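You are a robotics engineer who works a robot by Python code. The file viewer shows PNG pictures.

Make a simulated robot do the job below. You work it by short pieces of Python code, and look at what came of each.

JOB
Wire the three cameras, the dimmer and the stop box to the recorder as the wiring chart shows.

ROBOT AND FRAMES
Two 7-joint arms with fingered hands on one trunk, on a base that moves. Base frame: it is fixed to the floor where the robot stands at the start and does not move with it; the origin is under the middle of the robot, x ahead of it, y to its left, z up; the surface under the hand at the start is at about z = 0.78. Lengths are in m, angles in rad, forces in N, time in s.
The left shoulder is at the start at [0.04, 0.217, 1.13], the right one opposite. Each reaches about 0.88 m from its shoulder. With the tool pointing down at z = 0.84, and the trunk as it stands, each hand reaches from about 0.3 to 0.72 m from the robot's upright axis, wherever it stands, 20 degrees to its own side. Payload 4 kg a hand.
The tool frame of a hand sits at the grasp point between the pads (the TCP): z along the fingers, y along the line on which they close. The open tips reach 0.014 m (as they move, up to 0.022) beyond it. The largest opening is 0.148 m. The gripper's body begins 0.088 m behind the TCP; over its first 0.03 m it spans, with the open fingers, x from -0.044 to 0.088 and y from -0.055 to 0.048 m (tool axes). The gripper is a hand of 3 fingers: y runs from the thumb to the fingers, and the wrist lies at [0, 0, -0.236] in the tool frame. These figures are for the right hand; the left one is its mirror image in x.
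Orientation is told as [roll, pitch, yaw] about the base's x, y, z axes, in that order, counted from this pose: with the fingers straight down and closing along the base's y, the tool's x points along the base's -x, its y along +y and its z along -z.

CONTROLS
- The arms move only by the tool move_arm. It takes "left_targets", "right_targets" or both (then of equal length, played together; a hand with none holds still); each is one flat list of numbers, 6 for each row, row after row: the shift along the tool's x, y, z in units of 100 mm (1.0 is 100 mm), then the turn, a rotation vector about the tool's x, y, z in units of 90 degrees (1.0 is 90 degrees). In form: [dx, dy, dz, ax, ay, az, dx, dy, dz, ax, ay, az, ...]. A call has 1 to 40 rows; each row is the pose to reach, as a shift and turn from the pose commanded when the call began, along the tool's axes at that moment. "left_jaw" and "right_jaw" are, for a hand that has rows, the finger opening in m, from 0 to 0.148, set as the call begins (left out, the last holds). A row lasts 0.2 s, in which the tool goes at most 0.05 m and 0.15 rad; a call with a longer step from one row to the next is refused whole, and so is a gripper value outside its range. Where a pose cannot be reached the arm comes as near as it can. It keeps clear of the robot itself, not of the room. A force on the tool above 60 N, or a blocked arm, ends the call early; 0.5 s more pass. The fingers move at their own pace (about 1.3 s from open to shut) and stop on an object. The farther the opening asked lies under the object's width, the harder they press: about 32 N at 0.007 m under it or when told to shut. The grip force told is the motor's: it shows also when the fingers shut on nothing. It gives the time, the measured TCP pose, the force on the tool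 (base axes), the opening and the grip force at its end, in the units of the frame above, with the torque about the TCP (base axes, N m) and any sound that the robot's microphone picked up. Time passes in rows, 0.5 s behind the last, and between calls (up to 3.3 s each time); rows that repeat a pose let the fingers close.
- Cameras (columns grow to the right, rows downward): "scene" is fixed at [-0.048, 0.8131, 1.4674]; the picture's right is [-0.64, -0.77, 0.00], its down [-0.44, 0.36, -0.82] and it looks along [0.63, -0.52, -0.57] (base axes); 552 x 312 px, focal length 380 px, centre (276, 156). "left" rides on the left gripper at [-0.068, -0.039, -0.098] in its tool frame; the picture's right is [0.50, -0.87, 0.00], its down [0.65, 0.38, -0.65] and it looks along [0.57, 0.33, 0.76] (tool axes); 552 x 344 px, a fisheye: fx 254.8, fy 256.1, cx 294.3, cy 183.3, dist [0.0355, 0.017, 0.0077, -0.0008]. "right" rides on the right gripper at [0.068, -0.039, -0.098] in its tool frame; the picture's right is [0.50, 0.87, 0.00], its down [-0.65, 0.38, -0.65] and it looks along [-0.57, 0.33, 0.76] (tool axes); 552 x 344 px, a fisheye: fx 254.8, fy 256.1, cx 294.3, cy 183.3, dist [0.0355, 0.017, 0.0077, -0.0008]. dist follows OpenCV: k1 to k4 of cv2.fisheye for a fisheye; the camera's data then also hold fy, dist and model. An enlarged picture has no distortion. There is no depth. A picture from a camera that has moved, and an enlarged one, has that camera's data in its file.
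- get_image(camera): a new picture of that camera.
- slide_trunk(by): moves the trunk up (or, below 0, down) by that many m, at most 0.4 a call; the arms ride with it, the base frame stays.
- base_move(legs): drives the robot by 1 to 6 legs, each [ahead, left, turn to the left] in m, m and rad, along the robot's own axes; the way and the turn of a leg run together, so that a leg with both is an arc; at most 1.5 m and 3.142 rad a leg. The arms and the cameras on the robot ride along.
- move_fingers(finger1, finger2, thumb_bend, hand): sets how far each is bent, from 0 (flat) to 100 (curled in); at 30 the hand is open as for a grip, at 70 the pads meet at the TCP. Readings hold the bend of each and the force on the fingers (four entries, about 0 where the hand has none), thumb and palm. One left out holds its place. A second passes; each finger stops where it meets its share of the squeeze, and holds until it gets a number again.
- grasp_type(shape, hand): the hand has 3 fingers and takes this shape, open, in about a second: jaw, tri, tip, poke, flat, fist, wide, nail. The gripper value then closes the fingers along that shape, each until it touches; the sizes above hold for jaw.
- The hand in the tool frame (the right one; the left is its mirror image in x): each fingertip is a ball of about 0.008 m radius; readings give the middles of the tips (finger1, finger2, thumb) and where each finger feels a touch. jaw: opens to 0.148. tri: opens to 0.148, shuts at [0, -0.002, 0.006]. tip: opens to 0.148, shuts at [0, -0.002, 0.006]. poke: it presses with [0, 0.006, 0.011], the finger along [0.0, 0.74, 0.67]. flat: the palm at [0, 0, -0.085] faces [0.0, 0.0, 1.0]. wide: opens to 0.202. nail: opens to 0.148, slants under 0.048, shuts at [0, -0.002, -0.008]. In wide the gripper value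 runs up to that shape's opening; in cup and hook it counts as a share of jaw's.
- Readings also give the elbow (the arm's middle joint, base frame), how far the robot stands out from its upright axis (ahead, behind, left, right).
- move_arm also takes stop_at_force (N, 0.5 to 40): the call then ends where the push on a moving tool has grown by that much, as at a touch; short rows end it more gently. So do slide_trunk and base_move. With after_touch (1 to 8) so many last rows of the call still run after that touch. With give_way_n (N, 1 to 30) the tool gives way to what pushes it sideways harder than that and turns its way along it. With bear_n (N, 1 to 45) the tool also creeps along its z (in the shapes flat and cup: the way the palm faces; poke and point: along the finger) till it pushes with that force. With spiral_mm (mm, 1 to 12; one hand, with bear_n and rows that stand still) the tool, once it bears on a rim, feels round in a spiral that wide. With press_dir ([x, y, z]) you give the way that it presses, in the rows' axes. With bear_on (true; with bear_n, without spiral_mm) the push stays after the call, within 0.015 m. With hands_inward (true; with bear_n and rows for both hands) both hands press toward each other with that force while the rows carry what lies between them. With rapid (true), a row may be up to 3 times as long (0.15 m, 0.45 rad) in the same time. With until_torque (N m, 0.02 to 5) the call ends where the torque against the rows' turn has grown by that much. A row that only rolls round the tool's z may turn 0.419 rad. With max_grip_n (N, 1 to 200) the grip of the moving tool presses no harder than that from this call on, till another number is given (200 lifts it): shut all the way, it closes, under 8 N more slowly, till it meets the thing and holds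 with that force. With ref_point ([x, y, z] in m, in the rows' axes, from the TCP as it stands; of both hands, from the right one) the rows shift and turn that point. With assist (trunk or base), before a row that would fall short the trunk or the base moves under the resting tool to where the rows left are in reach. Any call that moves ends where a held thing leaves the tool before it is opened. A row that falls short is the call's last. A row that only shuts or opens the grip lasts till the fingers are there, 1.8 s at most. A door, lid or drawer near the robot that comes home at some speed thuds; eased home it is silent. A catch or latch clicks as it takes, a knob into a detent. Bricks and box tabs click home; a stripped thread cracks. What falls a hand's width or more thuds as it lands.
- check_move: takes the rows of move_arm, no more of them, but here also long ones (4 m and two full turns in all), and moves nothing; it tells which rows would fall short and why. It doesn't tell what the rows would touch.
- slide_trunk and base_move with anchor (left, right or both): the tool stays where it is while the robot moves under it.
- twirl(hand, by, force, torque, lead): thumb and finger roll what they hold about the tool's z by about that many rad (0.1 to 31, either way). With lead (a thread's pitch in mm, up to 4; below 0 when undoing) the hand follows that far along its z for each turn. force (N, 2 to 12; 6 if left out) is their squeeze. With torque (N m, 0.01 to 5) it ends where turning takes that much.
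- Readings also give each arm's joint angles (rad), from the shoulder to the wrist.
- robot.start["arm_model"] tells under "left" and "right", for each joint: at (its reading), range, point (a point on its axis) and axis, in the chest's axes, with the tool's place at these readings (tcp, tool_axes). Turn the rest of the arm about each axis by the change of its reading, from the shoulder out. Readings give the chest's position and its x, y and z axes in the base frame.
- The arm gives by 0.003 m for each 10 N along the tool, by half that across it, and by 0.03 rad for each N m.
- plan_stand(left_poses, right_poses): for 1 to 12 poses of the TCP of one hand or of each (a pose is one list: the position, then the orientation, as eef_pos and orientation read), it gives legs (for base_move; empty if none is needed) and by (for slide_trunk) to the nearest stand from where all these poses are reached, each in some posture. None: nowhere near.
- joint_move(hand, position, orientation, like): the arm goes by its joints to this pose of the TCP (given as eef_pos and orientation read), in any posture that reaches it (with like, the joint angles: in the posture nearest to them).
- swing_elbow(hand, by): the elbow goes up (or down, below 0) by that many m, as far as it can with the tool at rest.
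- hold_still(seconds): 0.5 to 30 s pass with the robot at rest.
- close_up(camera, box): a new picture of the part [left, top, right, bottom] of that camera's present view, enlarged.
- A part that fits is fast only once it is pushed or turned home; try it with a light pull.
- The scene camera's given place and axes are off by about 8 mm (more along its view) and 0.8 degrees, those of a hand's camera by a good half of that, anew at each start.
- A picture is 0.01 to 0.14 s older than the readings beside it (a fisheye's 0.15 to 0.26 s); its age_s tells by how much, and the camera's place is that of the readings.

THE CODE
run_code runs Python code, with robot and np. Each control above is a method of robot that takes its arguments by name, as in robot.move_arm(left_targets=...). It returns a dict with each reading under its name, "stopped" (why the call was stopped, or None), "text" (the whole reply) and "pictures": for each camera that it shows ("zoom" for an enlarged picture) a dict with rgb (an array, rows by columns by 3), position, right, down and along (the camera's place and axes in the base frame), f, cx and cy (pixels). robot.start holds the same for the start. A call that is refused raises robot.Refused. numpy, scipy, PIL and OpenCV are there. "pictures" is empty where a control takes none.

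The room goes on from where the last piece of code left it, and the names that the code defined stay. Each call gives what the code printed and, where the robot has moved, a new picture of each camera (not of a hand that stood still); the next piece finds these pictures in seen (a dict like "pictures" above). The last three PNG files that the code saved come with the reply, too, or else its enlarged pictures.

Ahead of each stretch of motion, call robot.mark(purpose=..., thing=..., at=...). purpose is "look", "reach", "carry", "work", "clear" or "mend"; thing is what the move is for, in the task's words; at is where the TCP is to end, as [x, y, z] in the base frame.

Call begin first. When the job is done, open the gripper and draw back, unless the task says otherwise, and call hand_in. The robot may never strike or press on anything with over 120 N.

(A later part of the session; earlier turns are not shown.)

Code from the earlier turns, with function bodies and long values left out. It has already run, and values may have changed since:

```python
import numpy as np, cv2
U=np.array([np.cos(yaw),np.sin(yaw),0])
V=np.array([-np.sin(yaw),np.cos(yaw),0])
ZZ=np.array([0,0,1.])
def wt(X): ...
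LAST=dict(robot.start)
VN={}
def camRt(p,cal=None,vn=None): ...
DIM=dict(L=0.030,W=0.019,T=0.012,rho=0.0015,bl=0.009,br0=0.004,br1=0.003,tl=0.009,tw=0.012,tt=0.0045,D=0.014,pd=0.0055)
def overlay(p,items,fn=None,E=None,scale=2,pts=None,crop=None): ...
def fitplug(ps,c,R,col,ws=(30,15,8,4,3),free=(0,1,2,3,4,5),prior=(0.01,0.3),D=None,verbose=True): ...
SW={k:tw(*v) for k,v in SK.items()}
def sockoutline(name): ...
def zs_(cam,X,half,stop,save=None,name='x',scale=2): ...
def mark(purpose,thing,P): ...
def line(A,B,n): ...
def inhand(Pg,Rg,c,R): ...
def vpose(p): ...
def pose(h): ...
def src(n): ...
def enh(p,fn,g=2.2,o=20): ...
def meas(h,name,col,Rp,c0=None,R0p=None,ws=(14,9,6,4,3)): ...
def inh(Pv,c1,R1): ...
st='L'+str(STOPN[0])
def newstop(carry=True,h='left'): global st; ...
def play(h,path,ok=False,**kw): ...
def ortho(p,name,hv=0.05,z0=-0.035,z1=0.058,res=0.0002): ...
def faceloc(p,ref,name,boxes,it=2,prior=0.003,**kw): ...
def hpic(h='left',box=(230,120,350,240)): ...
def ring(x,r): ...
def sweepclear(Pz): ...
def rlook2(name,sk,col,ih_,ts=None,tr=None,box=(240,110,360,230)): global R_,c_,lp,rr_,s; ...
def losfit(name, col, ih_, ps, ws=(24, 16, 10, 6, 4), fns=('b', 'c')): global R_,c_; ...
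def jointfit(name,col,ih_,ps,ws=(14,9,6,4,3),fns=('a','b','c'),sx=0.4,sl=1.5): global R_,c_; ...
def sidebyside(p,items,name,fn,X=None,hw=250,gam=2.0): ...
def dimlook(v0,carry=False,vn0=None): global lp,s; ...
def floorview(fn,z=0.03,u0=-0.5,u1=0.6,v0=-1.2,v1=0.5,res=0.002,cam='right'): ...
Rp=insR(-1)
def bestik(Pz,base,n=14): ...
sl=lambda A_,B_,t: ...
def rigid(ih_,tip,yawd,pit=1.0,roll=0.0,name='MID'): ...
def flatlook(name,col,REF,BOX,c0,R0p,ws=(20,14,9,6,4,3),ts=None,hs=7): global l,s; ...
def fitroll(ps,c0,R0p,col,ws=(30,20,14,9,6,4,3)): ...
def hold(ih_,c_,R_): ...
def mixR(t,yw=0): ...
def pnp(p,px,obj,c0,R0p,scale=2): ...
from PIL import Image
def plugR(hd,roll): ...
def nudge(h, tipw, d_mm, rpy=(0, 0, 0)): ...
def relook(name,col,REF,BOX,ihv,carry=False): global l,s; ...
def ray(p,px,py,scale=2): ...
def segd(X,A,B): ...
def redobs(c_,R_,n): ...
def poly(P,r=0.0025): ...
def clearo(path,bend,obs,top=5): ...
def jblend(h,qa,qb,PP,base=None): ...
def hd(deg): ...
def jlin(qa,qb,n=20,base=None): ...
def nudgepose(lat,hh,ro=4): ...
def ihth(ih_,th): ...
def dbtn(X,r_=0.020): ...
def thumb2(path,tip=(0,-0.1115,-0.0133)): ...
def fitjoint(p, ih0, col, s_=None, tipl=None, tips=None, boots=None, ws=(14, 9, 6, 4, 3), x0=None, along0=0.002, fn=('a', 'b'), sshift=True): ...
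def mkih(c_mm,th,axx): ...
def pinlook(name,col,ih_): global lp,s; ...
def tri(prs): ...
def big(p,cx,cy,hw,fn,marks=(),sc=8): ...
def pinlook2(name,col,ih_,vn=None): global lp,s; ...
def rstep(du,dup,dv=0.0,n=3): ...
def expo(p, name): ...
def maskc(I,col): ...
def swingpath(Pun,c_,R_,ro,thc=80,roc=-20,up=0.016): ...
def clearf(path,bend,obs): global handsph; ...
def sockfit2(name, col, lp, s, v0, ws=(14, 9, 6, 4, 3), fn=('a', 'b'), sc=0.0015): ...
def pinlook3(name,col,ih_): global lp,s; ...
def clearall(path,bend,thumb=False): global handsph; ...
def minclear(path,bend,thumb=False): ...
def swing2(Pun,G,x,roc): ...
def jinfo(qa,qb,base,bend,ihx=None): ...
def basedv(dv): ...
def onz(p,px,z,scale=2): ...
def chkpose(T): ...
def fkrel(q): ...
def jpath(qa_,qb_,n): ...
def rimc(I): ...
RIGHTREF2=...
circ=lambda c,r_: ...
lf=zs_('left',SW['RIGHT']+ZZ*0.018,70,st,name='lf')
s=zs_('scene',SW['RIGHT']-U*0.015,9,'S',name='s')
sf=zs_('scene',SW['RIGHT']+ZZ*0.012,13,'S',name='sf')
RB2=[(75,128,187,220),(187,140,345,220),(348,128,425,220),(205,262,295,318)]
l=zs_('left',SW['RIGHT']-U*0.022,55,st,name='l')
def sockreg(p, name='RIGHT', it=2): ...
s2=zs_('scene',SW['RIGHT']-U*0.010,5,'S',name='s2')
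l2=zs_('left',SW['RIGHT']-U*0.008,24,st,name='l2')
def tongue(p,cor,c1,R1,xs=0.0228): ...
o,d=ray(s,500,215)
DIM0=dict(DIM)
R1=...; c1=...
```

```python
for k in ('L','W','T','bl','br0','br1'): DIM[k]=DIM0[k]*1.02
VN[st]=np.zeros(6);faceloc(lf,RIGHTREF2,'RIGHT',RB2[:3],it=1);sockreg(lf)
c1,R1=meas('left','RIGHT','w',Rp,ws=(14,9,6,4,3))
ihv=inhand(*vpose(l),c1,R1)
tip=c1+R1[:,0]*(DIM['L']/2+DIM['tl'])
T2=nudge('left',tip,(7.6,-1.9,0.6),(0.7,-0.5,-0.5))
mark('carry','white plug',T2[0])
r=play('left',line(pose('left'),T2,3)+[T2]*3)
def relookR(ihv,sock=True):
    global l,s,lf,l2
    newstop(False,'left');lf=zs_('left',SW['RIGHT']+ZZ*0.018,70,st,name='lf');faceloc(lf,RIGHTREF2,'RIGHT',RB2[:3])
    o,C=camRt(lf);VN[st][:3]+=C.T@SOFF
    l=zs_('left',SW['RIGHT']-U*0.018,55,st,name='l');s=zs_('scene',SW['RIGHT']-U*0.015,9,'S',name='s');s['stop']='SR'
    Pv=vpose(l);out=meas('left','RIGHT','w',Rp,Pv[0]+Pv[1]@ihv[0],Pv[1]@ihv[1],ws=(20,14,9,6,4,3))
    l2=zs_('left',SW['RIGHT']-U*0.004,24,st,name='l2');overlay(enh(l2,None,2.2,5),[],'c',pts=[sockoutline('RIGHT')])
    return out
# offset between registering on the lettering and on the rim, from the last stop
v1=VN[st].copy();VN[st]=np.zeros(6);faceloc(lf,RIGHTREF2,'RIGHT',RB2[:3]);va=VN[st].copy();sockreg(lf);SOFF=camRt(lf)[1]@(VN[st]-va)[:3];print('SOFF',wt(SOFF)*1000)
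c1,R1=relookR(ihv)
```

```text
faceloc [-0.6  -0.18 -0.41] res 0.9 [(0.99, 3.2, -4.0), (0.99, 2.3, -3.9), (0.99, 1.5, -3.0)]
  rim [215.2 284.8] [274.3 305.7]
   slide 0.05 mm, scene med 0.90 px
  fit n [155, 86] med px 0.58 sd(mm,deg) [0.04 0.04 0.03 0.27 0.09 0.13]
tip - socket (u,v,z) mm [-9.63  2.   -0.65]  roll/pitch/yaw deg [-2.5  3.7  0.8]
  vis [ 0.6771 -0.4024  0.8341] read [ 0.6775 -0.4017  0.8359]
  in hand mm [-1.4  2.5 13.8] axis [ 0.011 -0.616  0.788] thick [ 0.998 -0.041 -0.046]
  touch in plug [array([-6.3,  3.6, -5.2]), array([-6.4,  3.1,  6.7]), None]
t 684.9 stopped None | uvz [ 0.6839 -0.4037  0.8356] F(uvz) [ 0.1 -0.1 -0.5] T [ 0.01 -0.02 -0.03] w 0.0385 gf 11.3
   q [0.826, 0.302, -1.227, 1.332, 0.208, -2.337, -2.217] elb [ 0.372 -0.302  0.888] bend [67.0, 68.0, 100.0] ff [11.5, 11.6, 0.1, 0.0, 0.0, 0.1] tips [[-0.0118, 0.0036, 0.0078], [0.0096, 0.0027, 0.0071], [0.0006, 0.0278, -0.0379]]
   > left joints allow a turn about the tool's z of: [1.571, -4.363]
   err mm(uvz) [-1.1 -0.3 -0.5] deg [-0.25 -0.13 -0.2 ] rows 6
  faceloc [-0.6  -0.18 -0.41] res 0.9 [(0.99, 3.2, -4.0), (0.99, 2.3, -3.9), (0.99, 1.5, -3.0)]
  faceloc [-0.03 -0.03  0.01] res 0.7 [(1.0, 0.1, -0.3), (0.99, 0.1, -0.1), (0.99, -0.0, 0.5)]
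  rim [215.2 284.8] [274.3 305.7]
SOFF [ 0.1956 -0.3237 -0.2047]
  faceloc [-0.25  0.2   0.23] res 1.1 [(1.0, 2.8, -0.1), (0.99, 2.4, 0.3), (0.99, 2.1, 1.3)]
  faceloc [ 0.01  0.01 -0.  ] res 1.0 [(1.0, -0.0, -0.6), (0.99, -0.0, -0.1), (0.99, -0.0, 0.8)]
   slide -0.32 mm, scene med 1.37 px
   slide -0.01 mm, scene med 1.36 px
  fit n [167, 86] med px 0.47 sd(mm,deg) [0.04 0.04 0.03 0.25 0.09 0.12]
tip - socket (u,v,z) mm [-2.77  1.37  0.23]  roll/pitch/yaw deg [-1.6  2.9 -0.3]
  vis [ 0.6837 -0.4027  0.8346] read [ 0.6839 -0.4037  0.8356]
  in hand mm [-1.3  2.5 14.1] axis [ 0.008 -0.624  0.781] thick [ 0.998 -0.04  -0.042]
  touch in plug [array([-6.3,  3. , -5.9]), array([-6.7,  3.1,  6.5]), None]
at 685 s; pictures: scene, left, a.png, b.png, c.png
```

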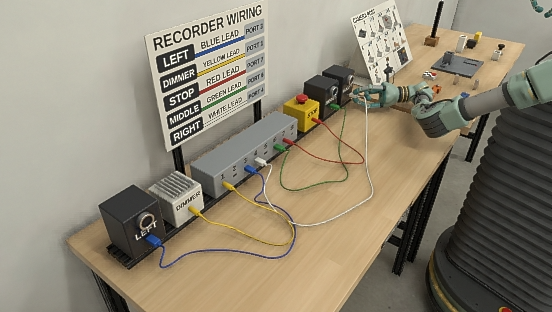

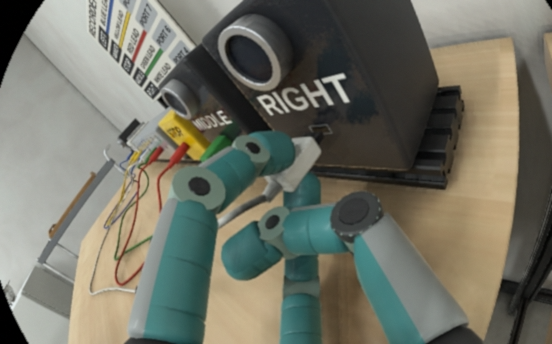

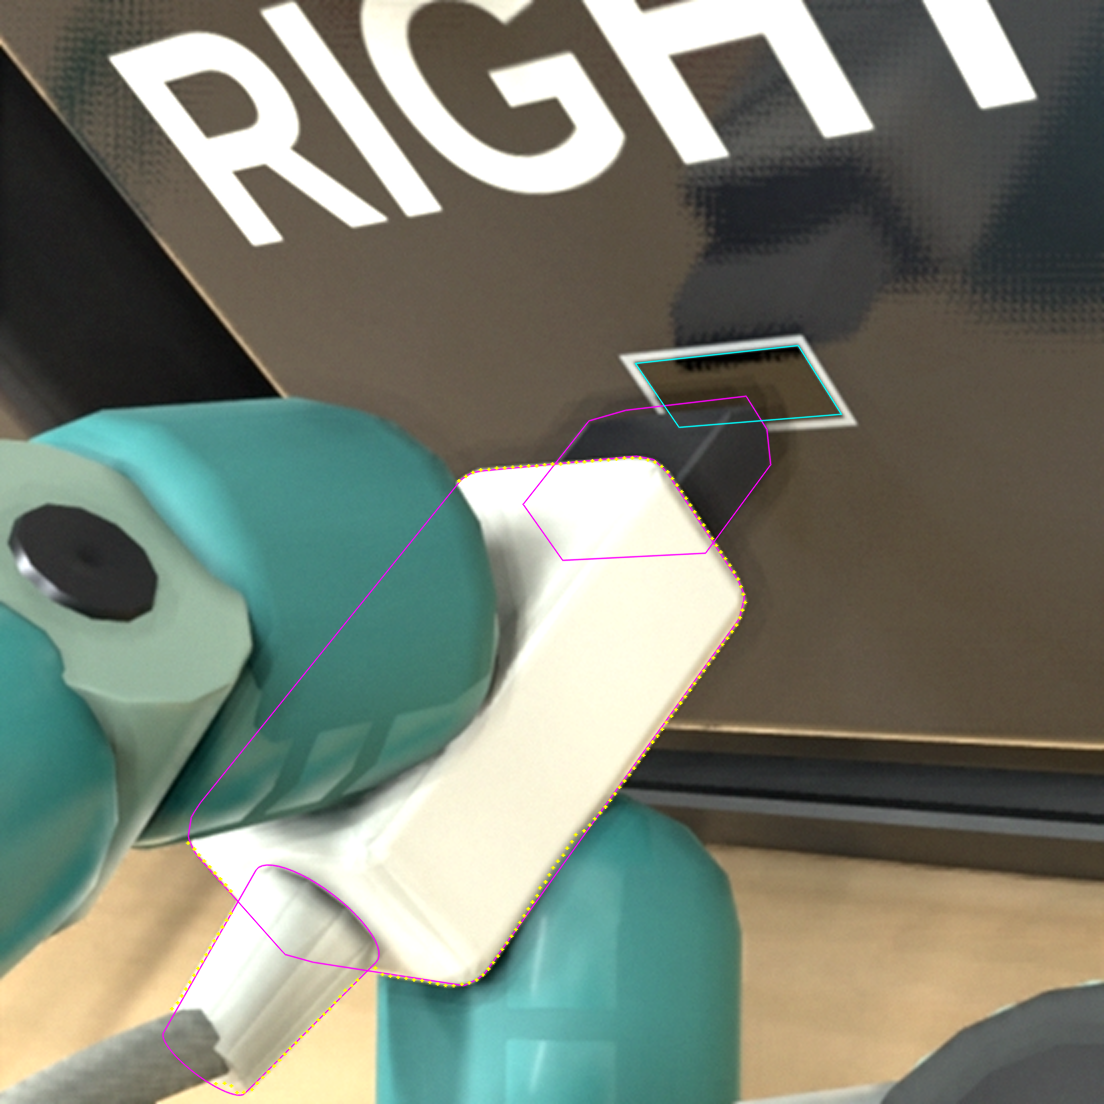

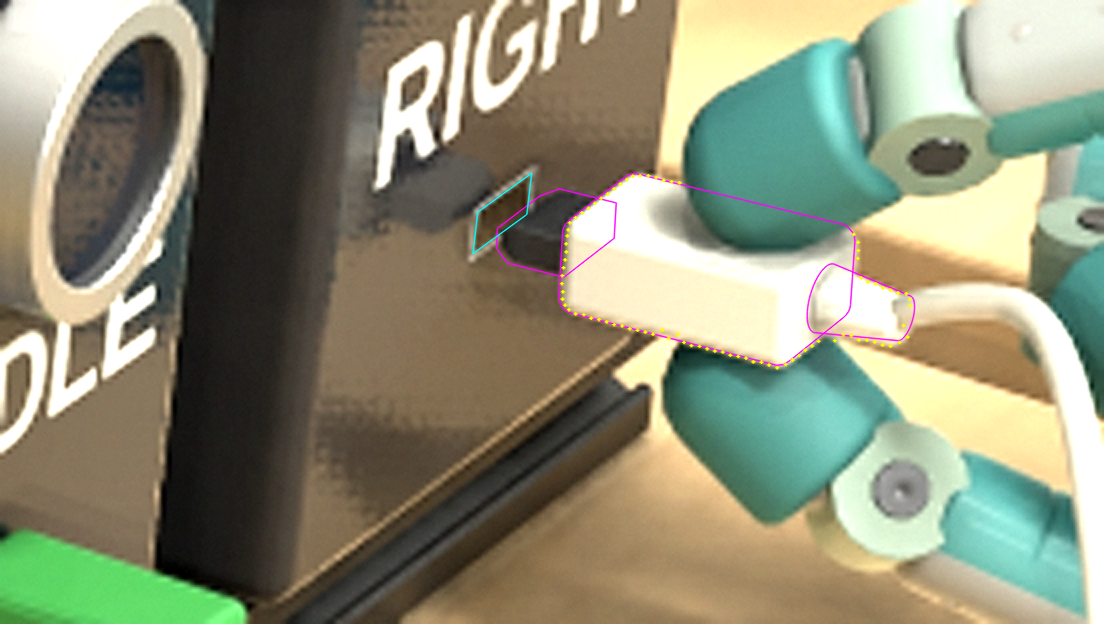

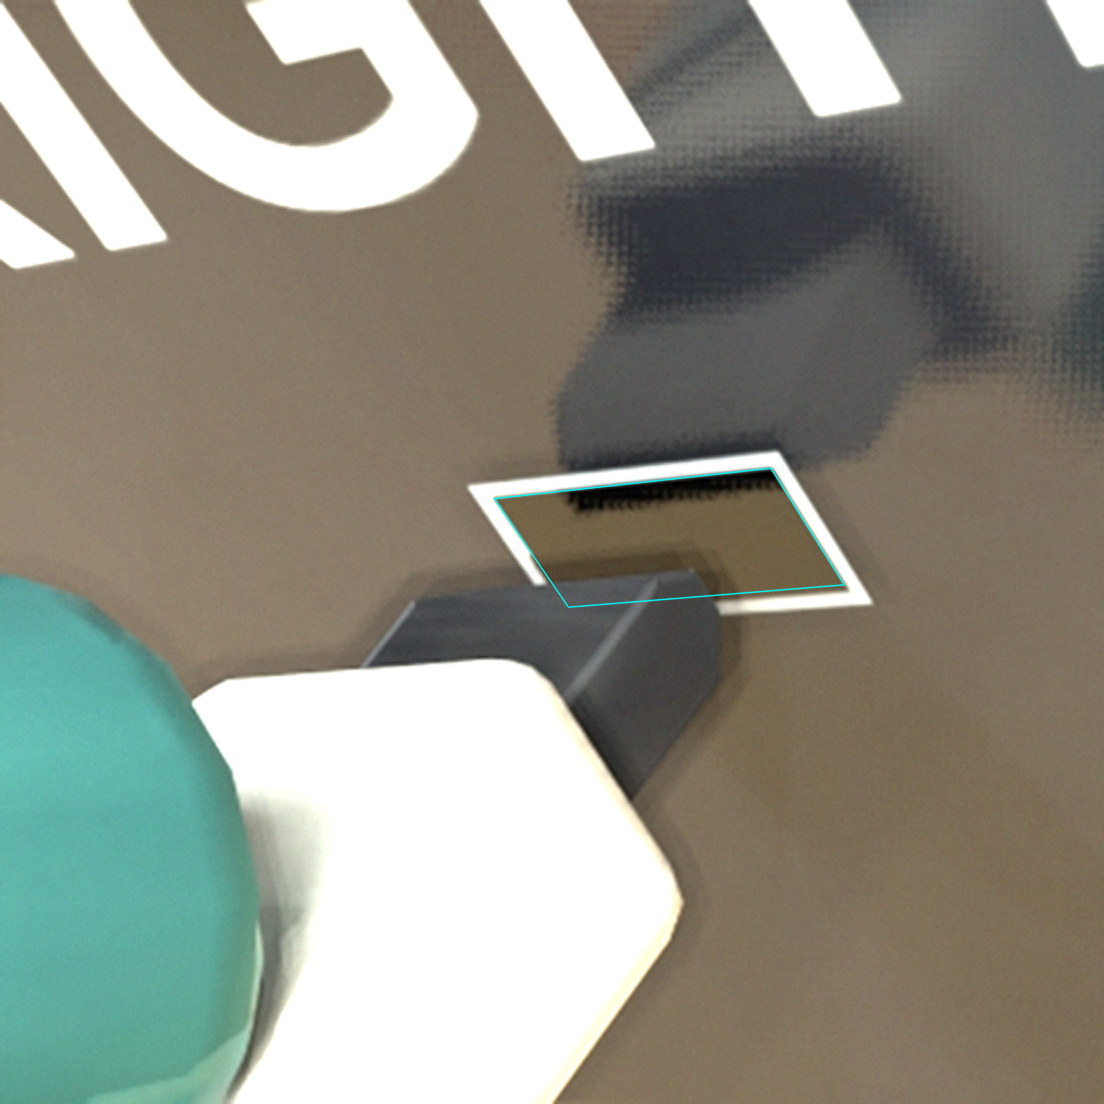

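```python
ihv=inhand(*vpose(l),c1,R1)
tip=c1+R1[:,0]*(DIM['L']/2+DIM['tl'])
Ta=nudge('left',tip,(1.2,-1.35,-0.25));Tb=nudge('left',tip,(4.8,-1.4,-0.25))
mark('work','white plug',Tb[0])
r=play('left',line(pose('left'),Ta,2)+line(Ta,Tb,3)+[Tb]*2,ok=True,stop_at_force=5)
print(r.get('heard'),r.get('left_mean force'))
c1,R1=relookR(ihv)
```

```text
t 686.5 stopped None | uvz [ 0.6878 -0.4057  0.8352] F(uvz) [-2.6  0.1 -0.6] T [-0.03  0.02  0.02] w 0.038 gf 12.0
   q [0.838, 0.29, -1.234, 1.302, 0.206, -2.32, -2.217] elb [ 0.372 -0.307  0.891] bend [67.0, 68.0, 100.0] ff [11.6, 12.2, 0.0, 0.0, 0.0, 0.0] tips [[-0.0118, 0.0036, 0.0078], [0.0104, 0.0044, 0.0071], [0.0006, 0.0278, -0.0379]]
   > left joints allow a turn about the tool's z of: [1.571, -4.363]
   err mm(uvz) [-1.  -0.6 -0.2] deg [0.11 0.09 0.21] rows 7
None [-2.12, -0.02, -0.43]
  faceloc [-1.12  0.41 -0.18] res 0.8 [(0.99, 10.9, -4.4), (0.98, 8.9, -4.5), (0.99, 7.4, -3.5)]
  faceloc [-0.02 -0.01 -0.  ] res 0.5 [(1.0, 0.1, -0.3), (0.99, 0.0, -0.2), (0.99, 0.0, 0.3)]
   slide 3.28 mm, scene med 1.81 px
   slide 0.55 mm, scene med 1.90 px
   slide 0.52 mm, scene med 2.14 px
  fit n [155, 51] med px 1.06 sd(mm,deg) [0.06 0.06 0.04 0.31 0.11 0.16]
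tip - socket (u,v,z) mm [ 0.17  1.89 -3.31]  roll/pitch/yaw deg [-9.1 11.  13.4]
  vis [ 0.6901 -0.4032  0.8319] read [ 0.6878 -0.4057  0.8352]
  in hand mm [-4.2  0.8  9.4] axis [ 0.17  -0.431  0.886] thick [ 0.971 -0.083 -0.226]
  touch in plug [array([-4. , -1.9, -2.2]), array([-1.7, -4.5,  8.5]), None]
at 687 s; pictures: scene, left, a.png, b.png, c.png
```

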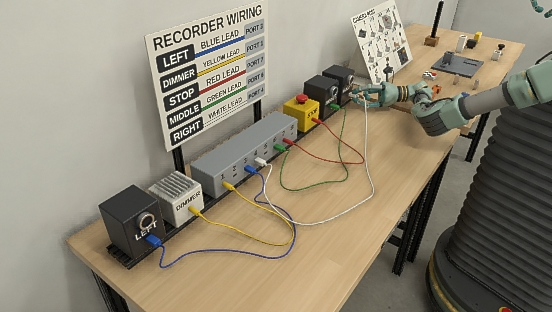

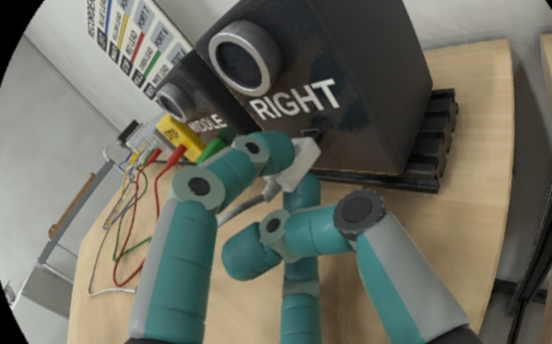

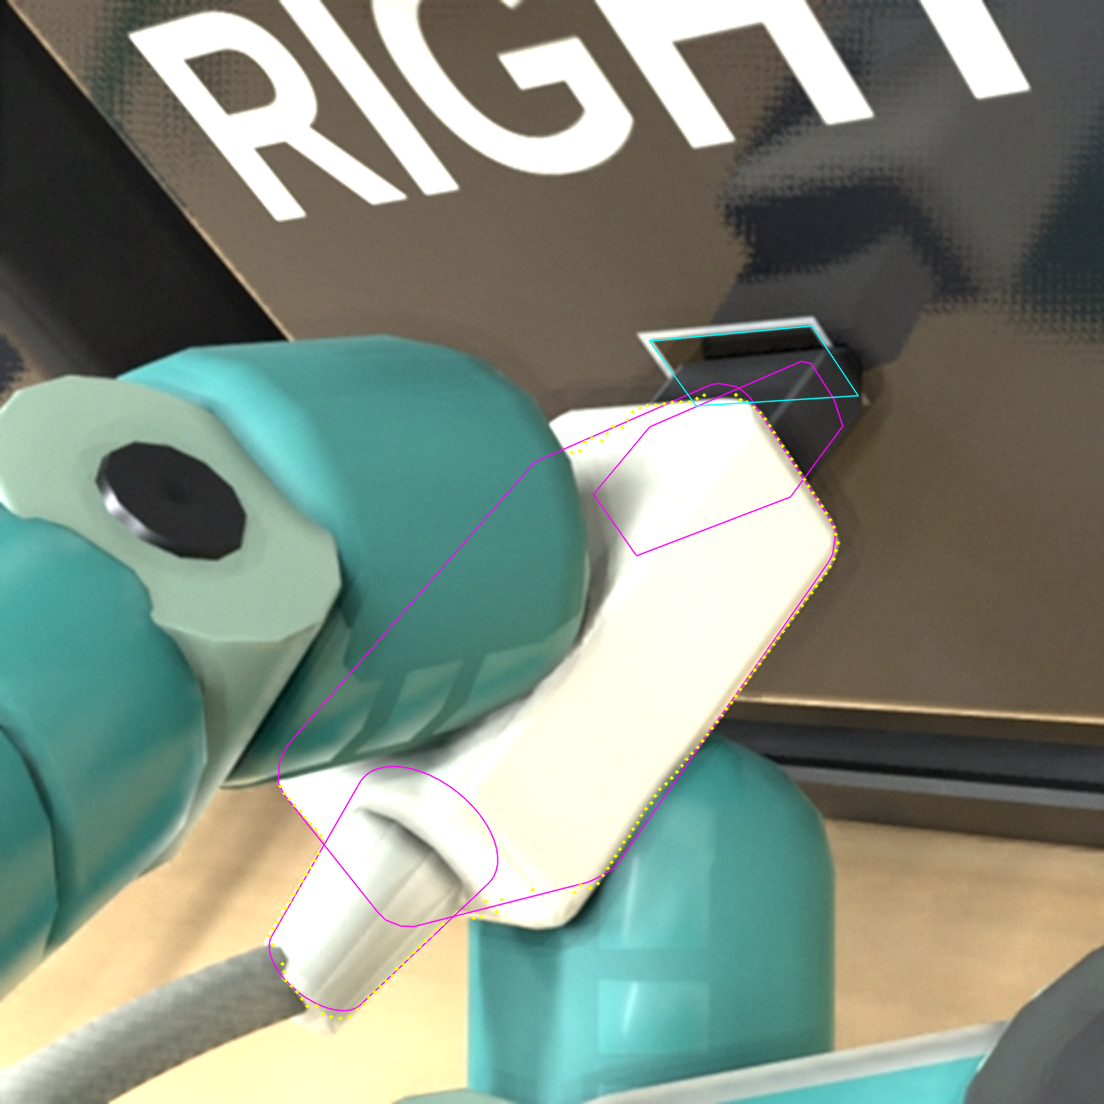

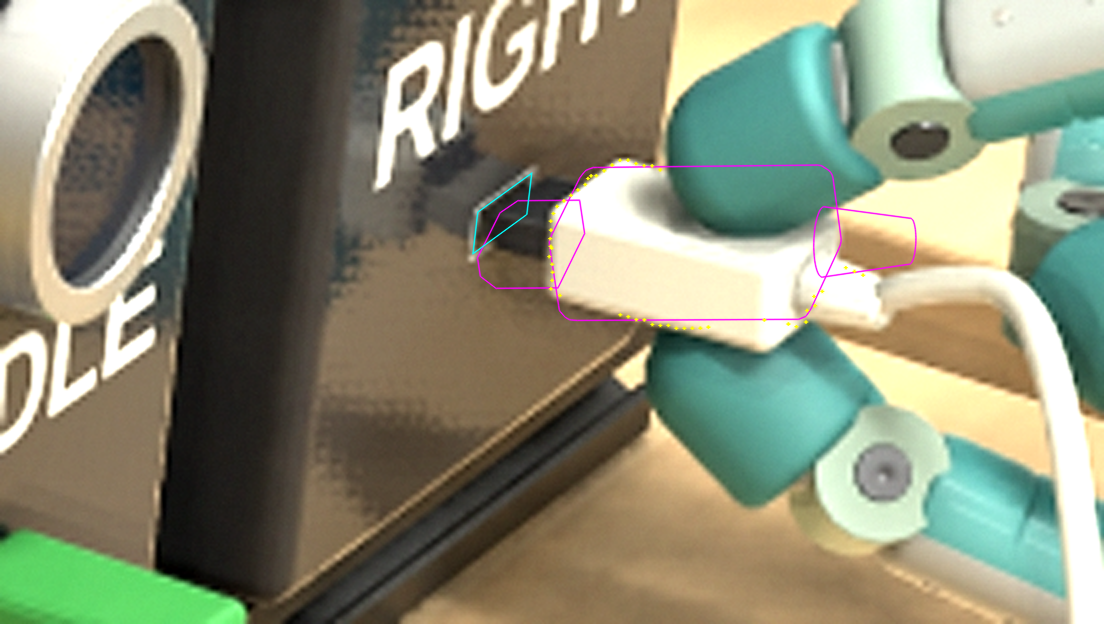

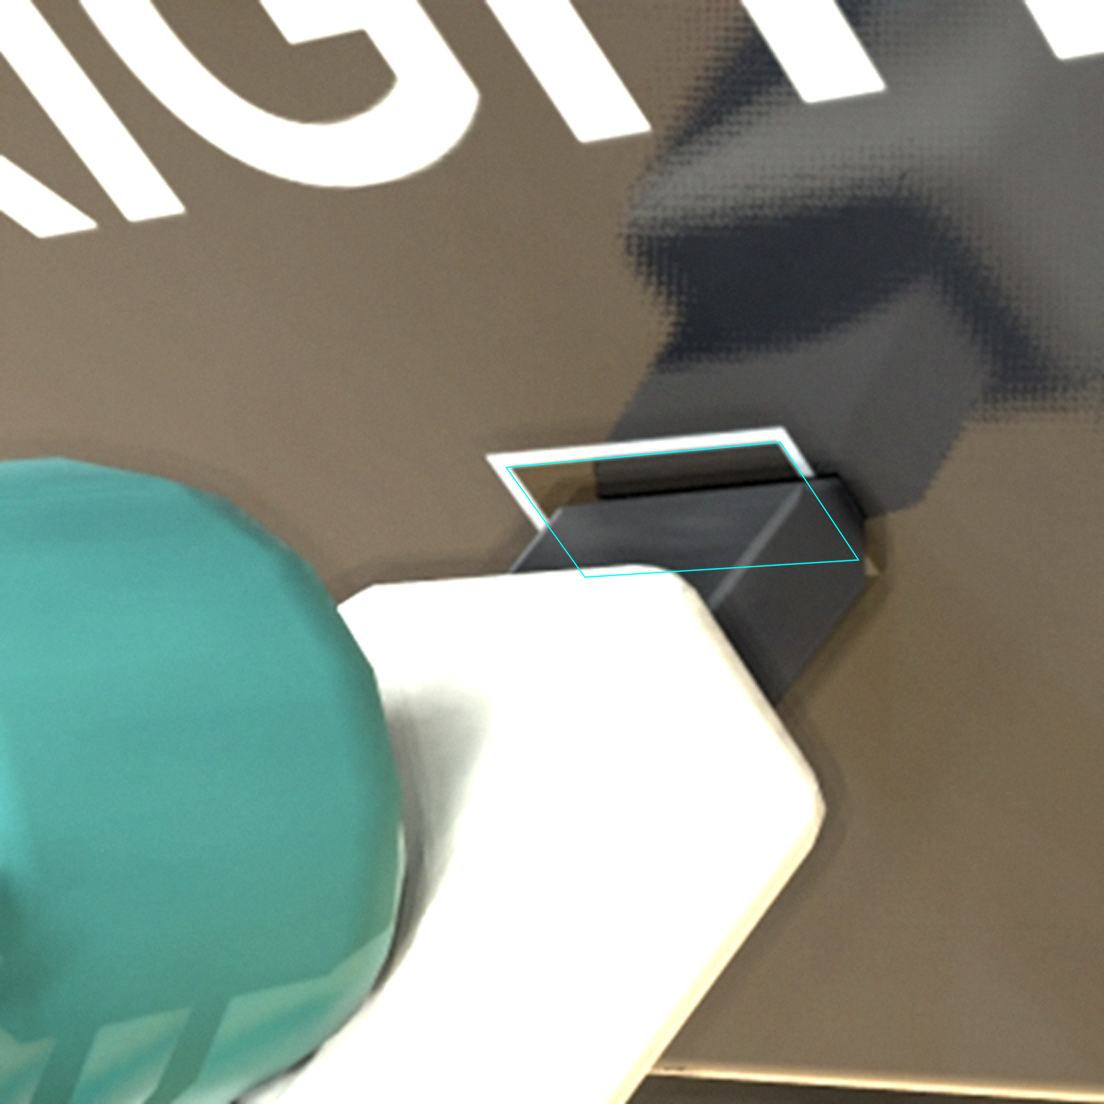

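```python
VN[st]=np.zeros(6);faceloc(lf,RIGHTREF2,'RIGHT',RB2[:3]);VN[st][:3]+=camRt(lf)[1].T@SOFF
Pv=vpose(l);print(wt(Pv[0]),wt(pose('left')[0]))
Lh,Wh,Th=DIM['L']*500,DIM['W']*500,DIM['T']*500
c0,R0p=Pv[0]+Pv[1]@ihv[0],Pv[1]@ihv[1]
overlay(enh(l,None,1.3,5),[(c0,R0p,'w')],'c',pts=[sockoutline('RIGHT')])
zp=hpic();c5,R5,Es=fitplug([zp],c0,R0p,'w',ws=(10,6,4,3),prior=(0.003,0.05));ih5=inh(Pv,c5,R5)
c1,R1=meas('left','RIGHT','w',Rp,c5,R5,ws=(6,4,3))
tongue(l2,[(562,510),(800,484),(866,588)],c1,R1,DIM['L']/2+0.0071)
```

```text
faceloc [-1.12  0.41 -0.18] res 0.8 [(0.99, 10.9, -4.4), (0.98, 8.9, -4.5), (0.99, 7.4, -3.5)]
  faceloc [-0.02 -0.01 -0.  ] res 0.5 [(1.0, 0.1, -0.3), (0.99, 0.0, -0.2), (0.99, 0.0, 0.3)]
[ 0.6877 -0.4062  0.834 ] [ 0.6898 -0.4047  0.8358]
  fit n [155] med px 0.34 sd(mm,deg) [0.11 0.17 0.12 0.23 0.17 0.28]
  in hand mm [-1.3  2.9 13.9] axis [ 0.021 -0.618  0.786] thick [ 0.999 -0.024 -0.045]
  touch [array([-6.4,  3.3, -5.1]), array([-5.9,  1.9,  6. ]), None] tips [array([ -5.5,   3.7, -10.2]), array([-6. ,  2.5, 12. ]), array([-56.1,  12.3,   3.6])]
   slide -0.31 mm, scene med 0.91 px
   slide 0.09 mm, scene med 1.05 px
  fit n [170, 86] med px 0.37 sd(mm,deg) [0.03 0.04 0.03 0.28 0.09 0.11]
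tip - socket (u,v,z) mm [ 0.91 -2.21 -0.53]  roll/pitch/yaw deg [-1.6  3.3 -0.7]
  vis [ 0.6876 -0.4064  0.8341] read [ 0.6878 -0.4057  0.8352]
  in hand mm [-1.2  3.  14. ] axis [ 0.013 -0.63   0.777] thick [ 0.998 -0.034 -0.044]
  touch in plug [array([-6.4,  3.6, -5.2]), array([-6. ,  2.1,  5.9]), None]
  corners - socket mm [[-1.19, 3.85, 1.53], [-1.33, -7.96, 1.95], [-1.6, -8.14, -2.62]]
  w 11.82 h 4.58 roll -2.0 mid [-1.39 -2.14 -0.54]
at 687 s; pictures: c.png, a.png, b.png
```

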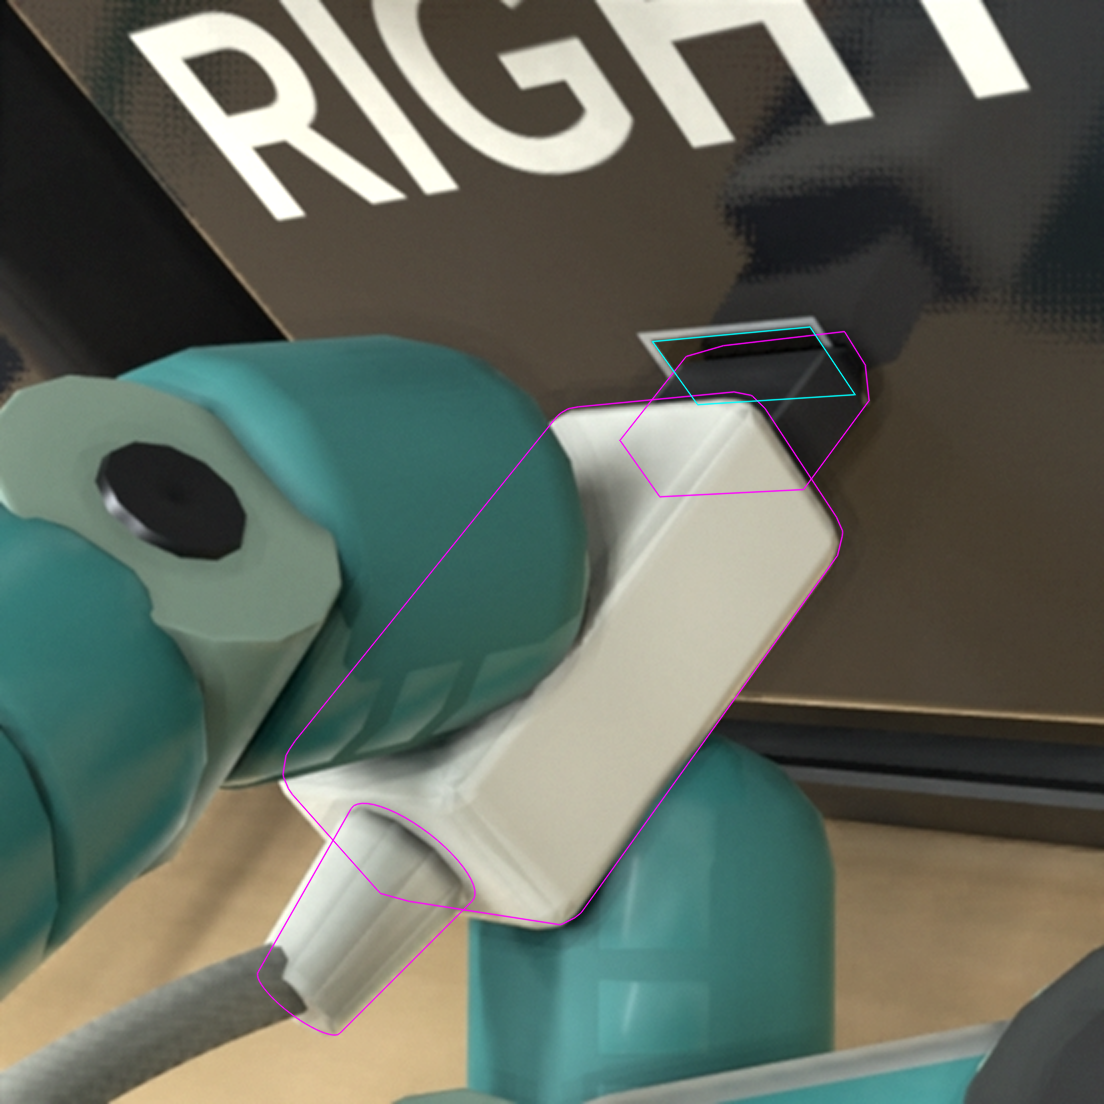

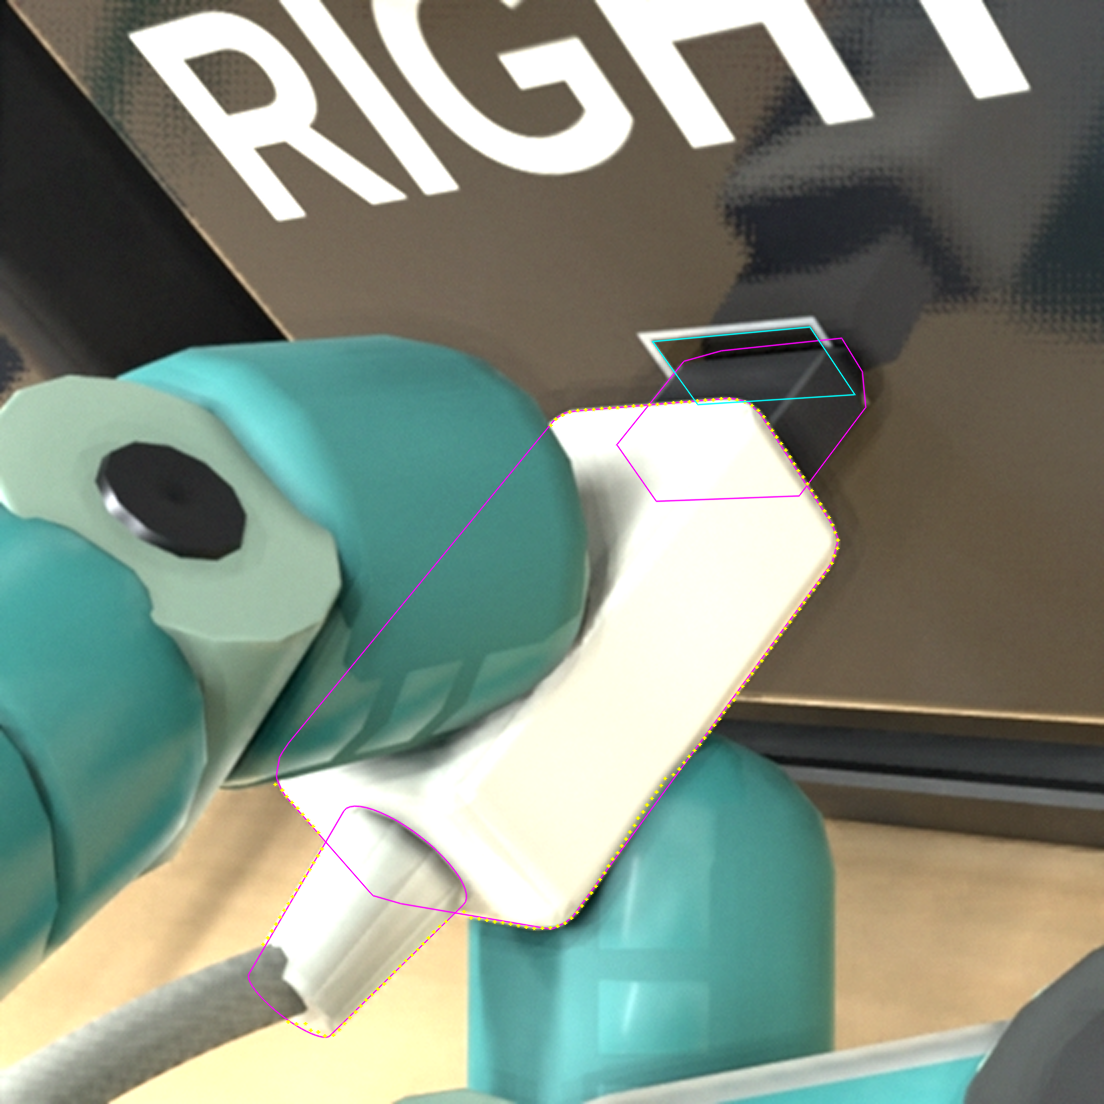

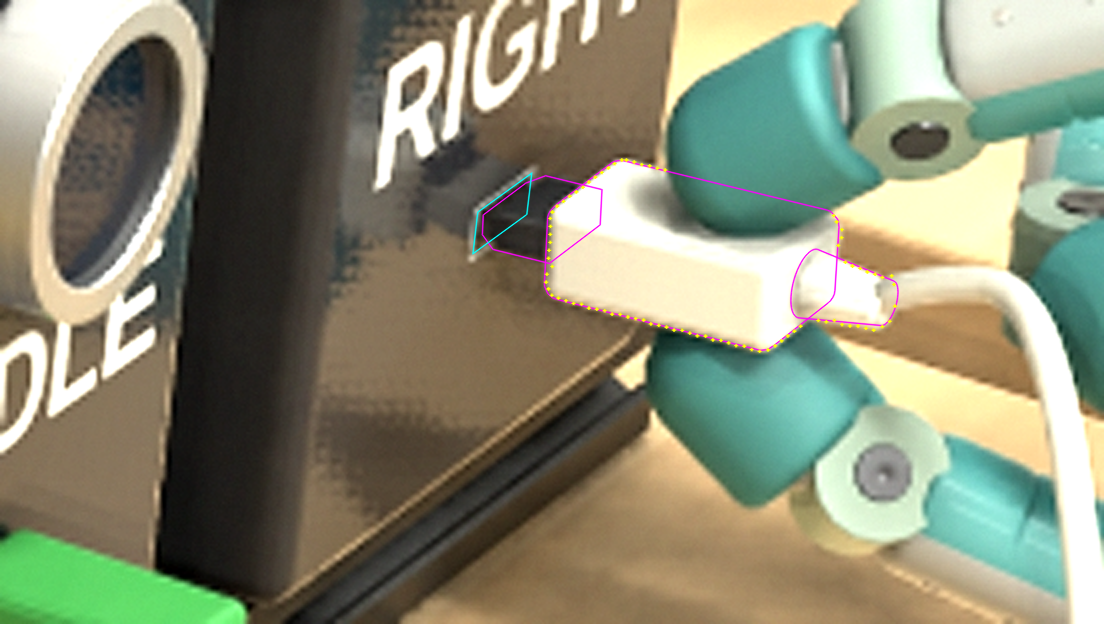

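```python
ihv=inhand(*vpose(l),c1,R1)
tip=c1+R1[:,0]*(DIM['L']/2+DIM['tl'])
Ta=nudge('left',tip,(-0.3,1.2,0.4));Tb=nudge('left',tip,(0.3,2.1,0.45))
mark('work','white plug',Tb[0])
r=play('left',line(pose('left'),Ta,2)+line(Ta,Tb,2)+[Tb],ok=True)
print(r.get('heard'),r.get('left_mean force'))
def relookR(ihv):
    global l,s,lf,l2
    newstop(False,'left');lf=zs_('left',SW['RIGHT']+ZZ*0.018,70,st,name='lf');faceloc(lf,RIGHTREF2,'RIGHT',RB2[:3])
    o,C=camRt(lf);VN[st][:3]+=C.T@SOFF
    l=zs_('left',SW['RIGHT']-U*0.016,55,st,name='l');s=zs_('scene',SW['RIGHT']-U*0.015,9,'S',name='s');s['stop']='SR'
    Pv=vpose(l);c5,R5,Es=fitplug([l],Pv[0]+Pv[1]@ihv[0],Pv[1]@ihv[1],'w',ws=(8,6,4,3),prior=(0.002,0.04))
    out=meas('left','RIGHT','w',Rp,c5,R5,ws=(6,4,3))
    l2=zs_('left',SW['RIGHT']-U*0.004,24,st,name='l2');overlay(enh(l2,None,2.2,5),[],'c',pts=[sockoutline('RIGHT')])
    return out
c1,R1=relookR(ihv)
```

```text
t 688.0 stopped None | uvz [ 0.6903 -0.4038  0.8355] F(uvz) [0.2 0.5 0.3] T [ 0.02 -0.    0.01] w 0.0365 gf 10.3
   q [0.838, 0.297, -1.236, 1.306, 0.206, -2.314, -2.218] elb [ 0.373 -0.306  0.893] bend [67.0, 66.0, 100.0] ff [9.8, 9.8, 0.1, 0.0, 0.0, 0.0] tips [[-0.0102, 0.0068, 0.0059], [0.0135, 0.0071, 0.0071], [-0.0005, 0.0282, -0.0402]]
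   > left joints allow a turn about the tool's z of: [1.571, -4.363]
   err mm(uvz) [ 2.2 -0.2 -0.1] deg [-0.   -0.08 -0.16] rows 5
None None
  faceloc [-0.26  0.16 -1.11] res 0.6 [(0.99, 2.8, -6.5), (0.99, 2.4, -6.5), (0.99, 2.0, -5.8)]
  faceloc [-0.02 -0.01  0.  ] res 0.6 [(0.99, 0.1, -0.3), (0.99, 0.1, -0.2), (0.99, 0.0, 0.4)]
  fit n [77] med px 1.62 sd(mm,deg) [0.5  1.76 1.15 4.42 0.63 1.42]
   slide 0.98 mm, scene med 2.17 px
   slide 0.08 mm, scene med 2.59 px
  fit n [79, 55] med px 1.47 sd(mm,deg) [0.12 0.09 0.06 0.85 0.26 0.42]
tip - socket (u,v,z) mm [ 3.42  2.52 -0.9 ]  roll/pitch/yaw deg [ 5.5  1.6 -1.4]
  vis [ 0.6897 -0.4021  0.8336] read [ 0.6903 -0.4038  0.8355]
  in hand mm [-0.6  3.2 14.8] axis [-0.014 -0.637  0.771] thick [0.998 0.044 0.055]
  touch in plug [array([-8.5,  1.3, -5. ]), array([-8.3,  3.4,  7.3]), None]
at 688 s; pictures: scene, left, a.png, b.png, c.png
```

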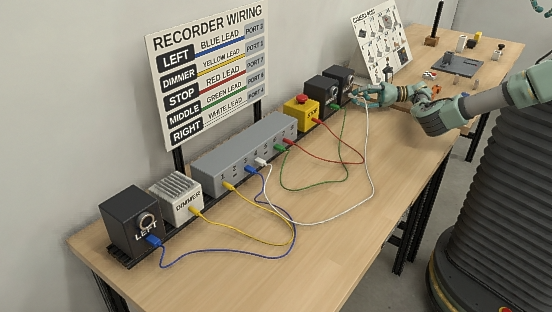

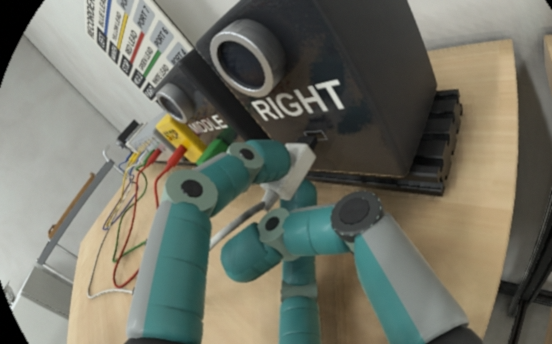

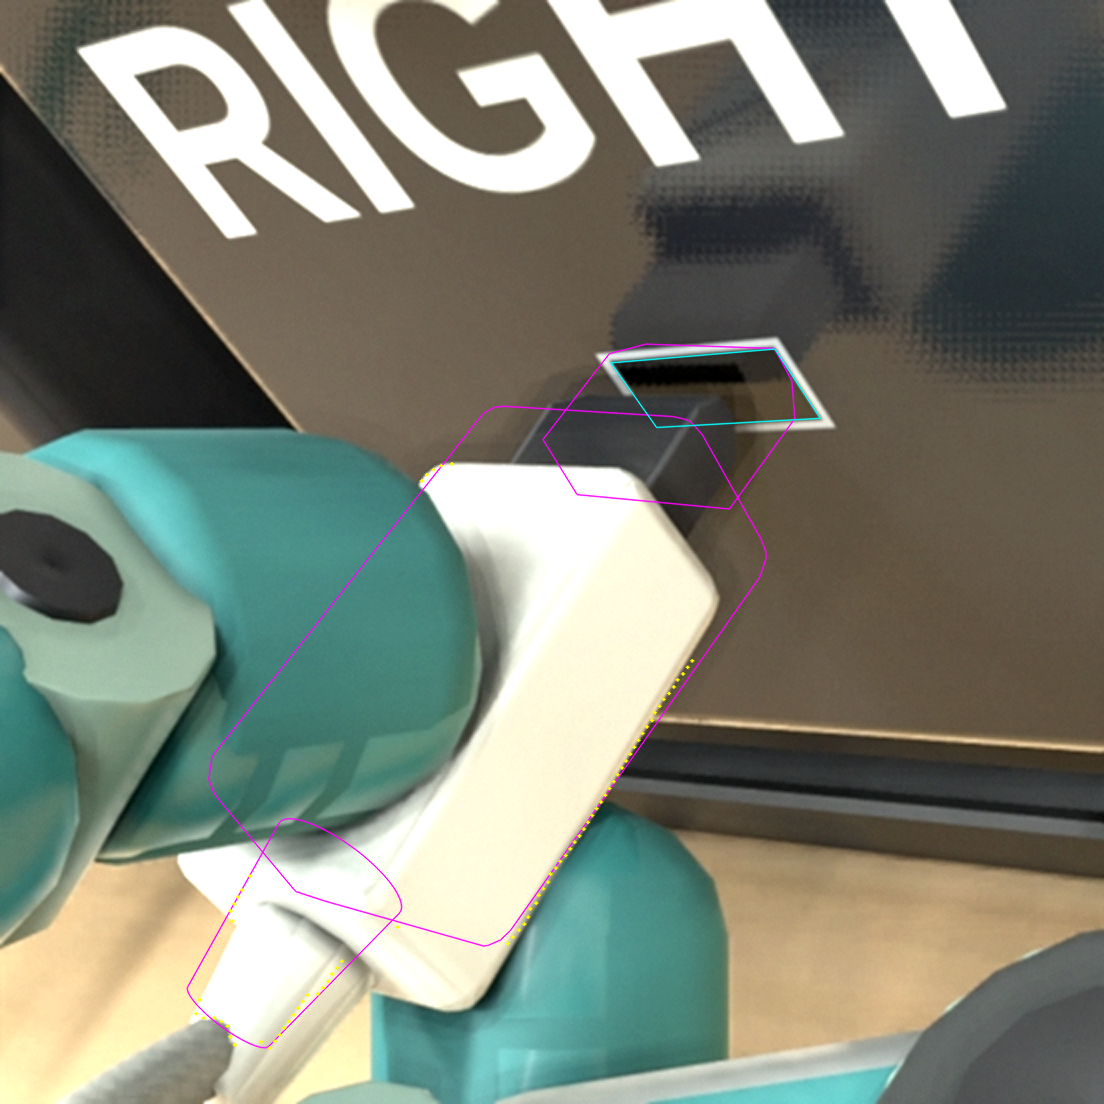

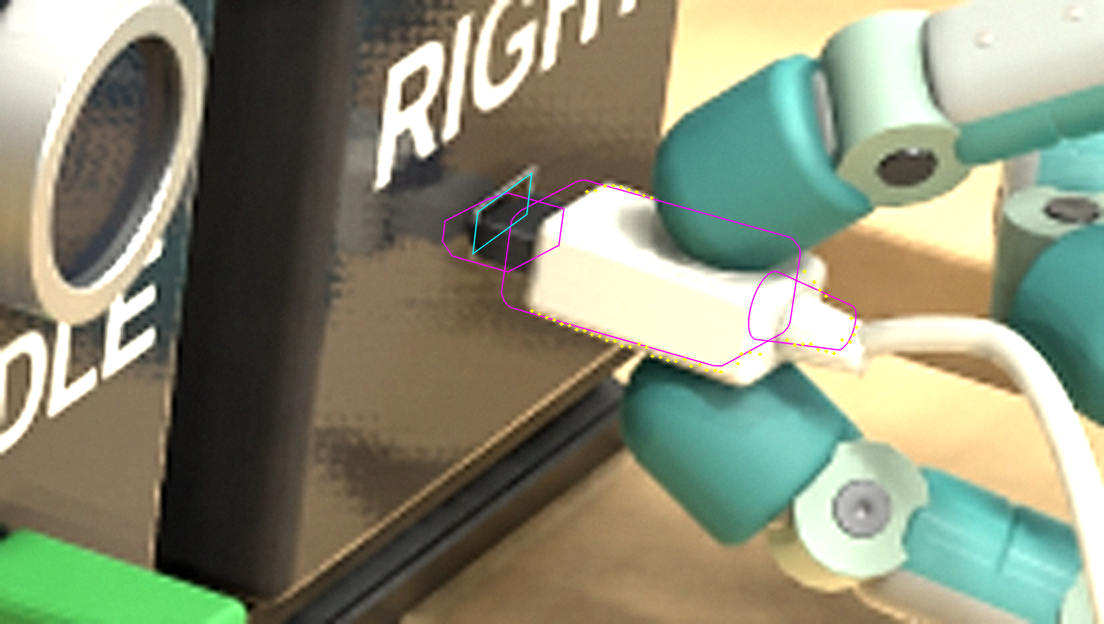

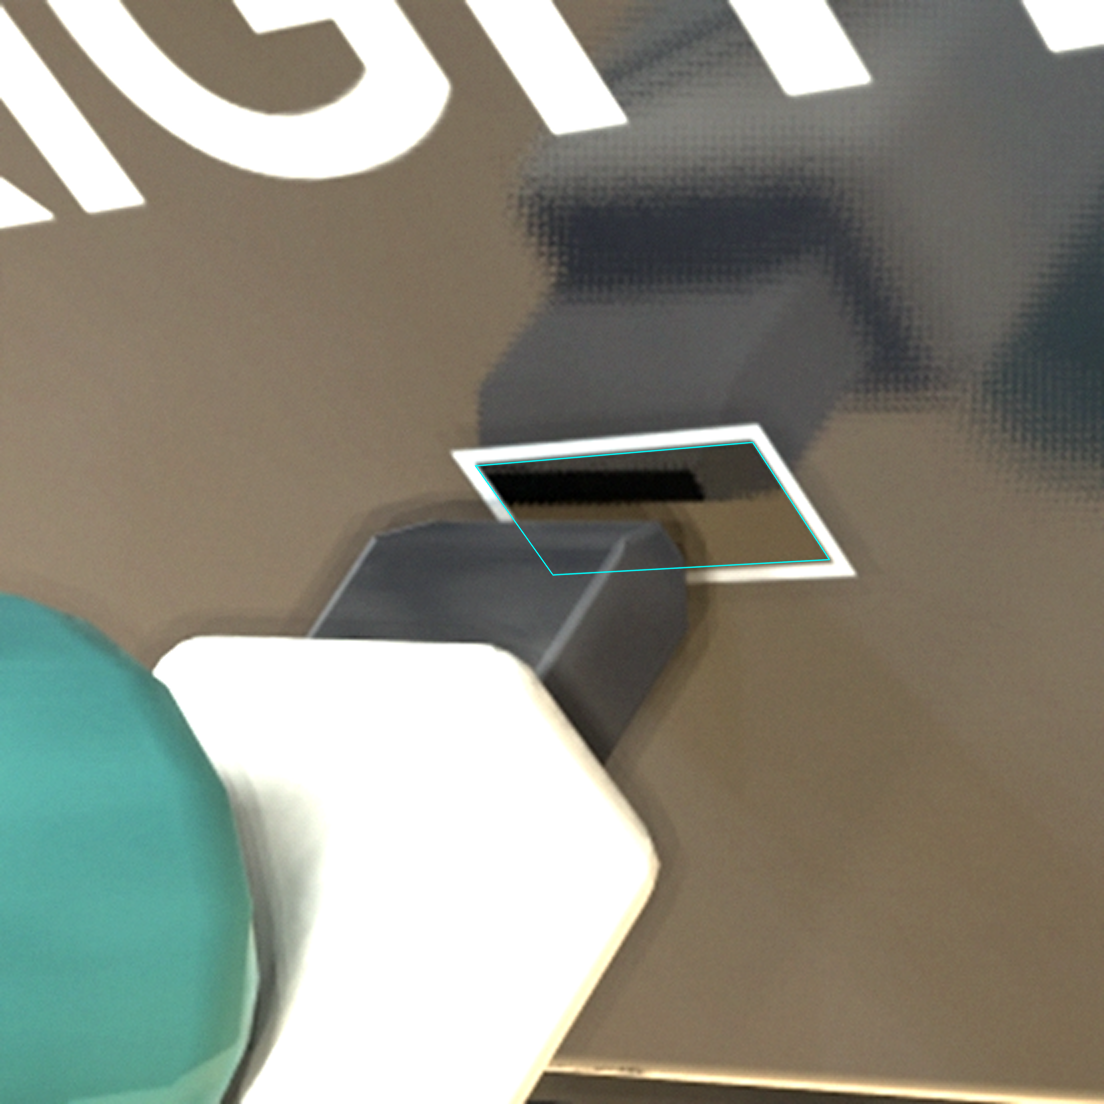

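```python
VN[st]=np.zeros(6);faceloc(lf,RIGHTREF2,'RIGHT',RB2[:3]);VN[st][:3]+=camRt(lf)[1].T@SOFF
Pv=vpose(l)
Lh,Wh,Th=DIM['L']*500,DIM['W']*500,DIM['T']*500
# plug frame here: x along U, y and z as in ihv
print(wt((Pv[1]@ihv[1])[:,1]),wt((Pv[1]@ihv[1])[:,2]))
zp=hpic()
Image.fromarray(cv2.resize(zp['rgb'],None,fx=2,fy=2,interpolation=cv2.INTER_CUBIC)).save('c.png')
print(LAST['left_touch'],LAST['left_fingertips'])
```

```text
faceloc [-0.26  0.16 -1.11] res 0.6 [(0.99, 2.8, -6.5), (0.99, 2.4, -6.5), (0.99, 2.0, -5.8)]
  faceloc [-0.02 -0.01  0.  ] res 0.6 [(0.99, 0.1, -0.3), (0.99, 0.1, -0.2), (0.99, 0.0, 0.4)]
[-0.0117 -0.9996  0.0269] [-0.0559 -0.0262 -0.9981]
[[-0.0054, 0.0074, 0.0072], [0.0071, 0.0062, 0.0067], None] [[-0.0102, 0.0068, 0.0059], [0.0135, 0.0071, 0.0071], [-0.0005, 0.0282, -0.0402]]
at 688 s; pictures: c.png
```

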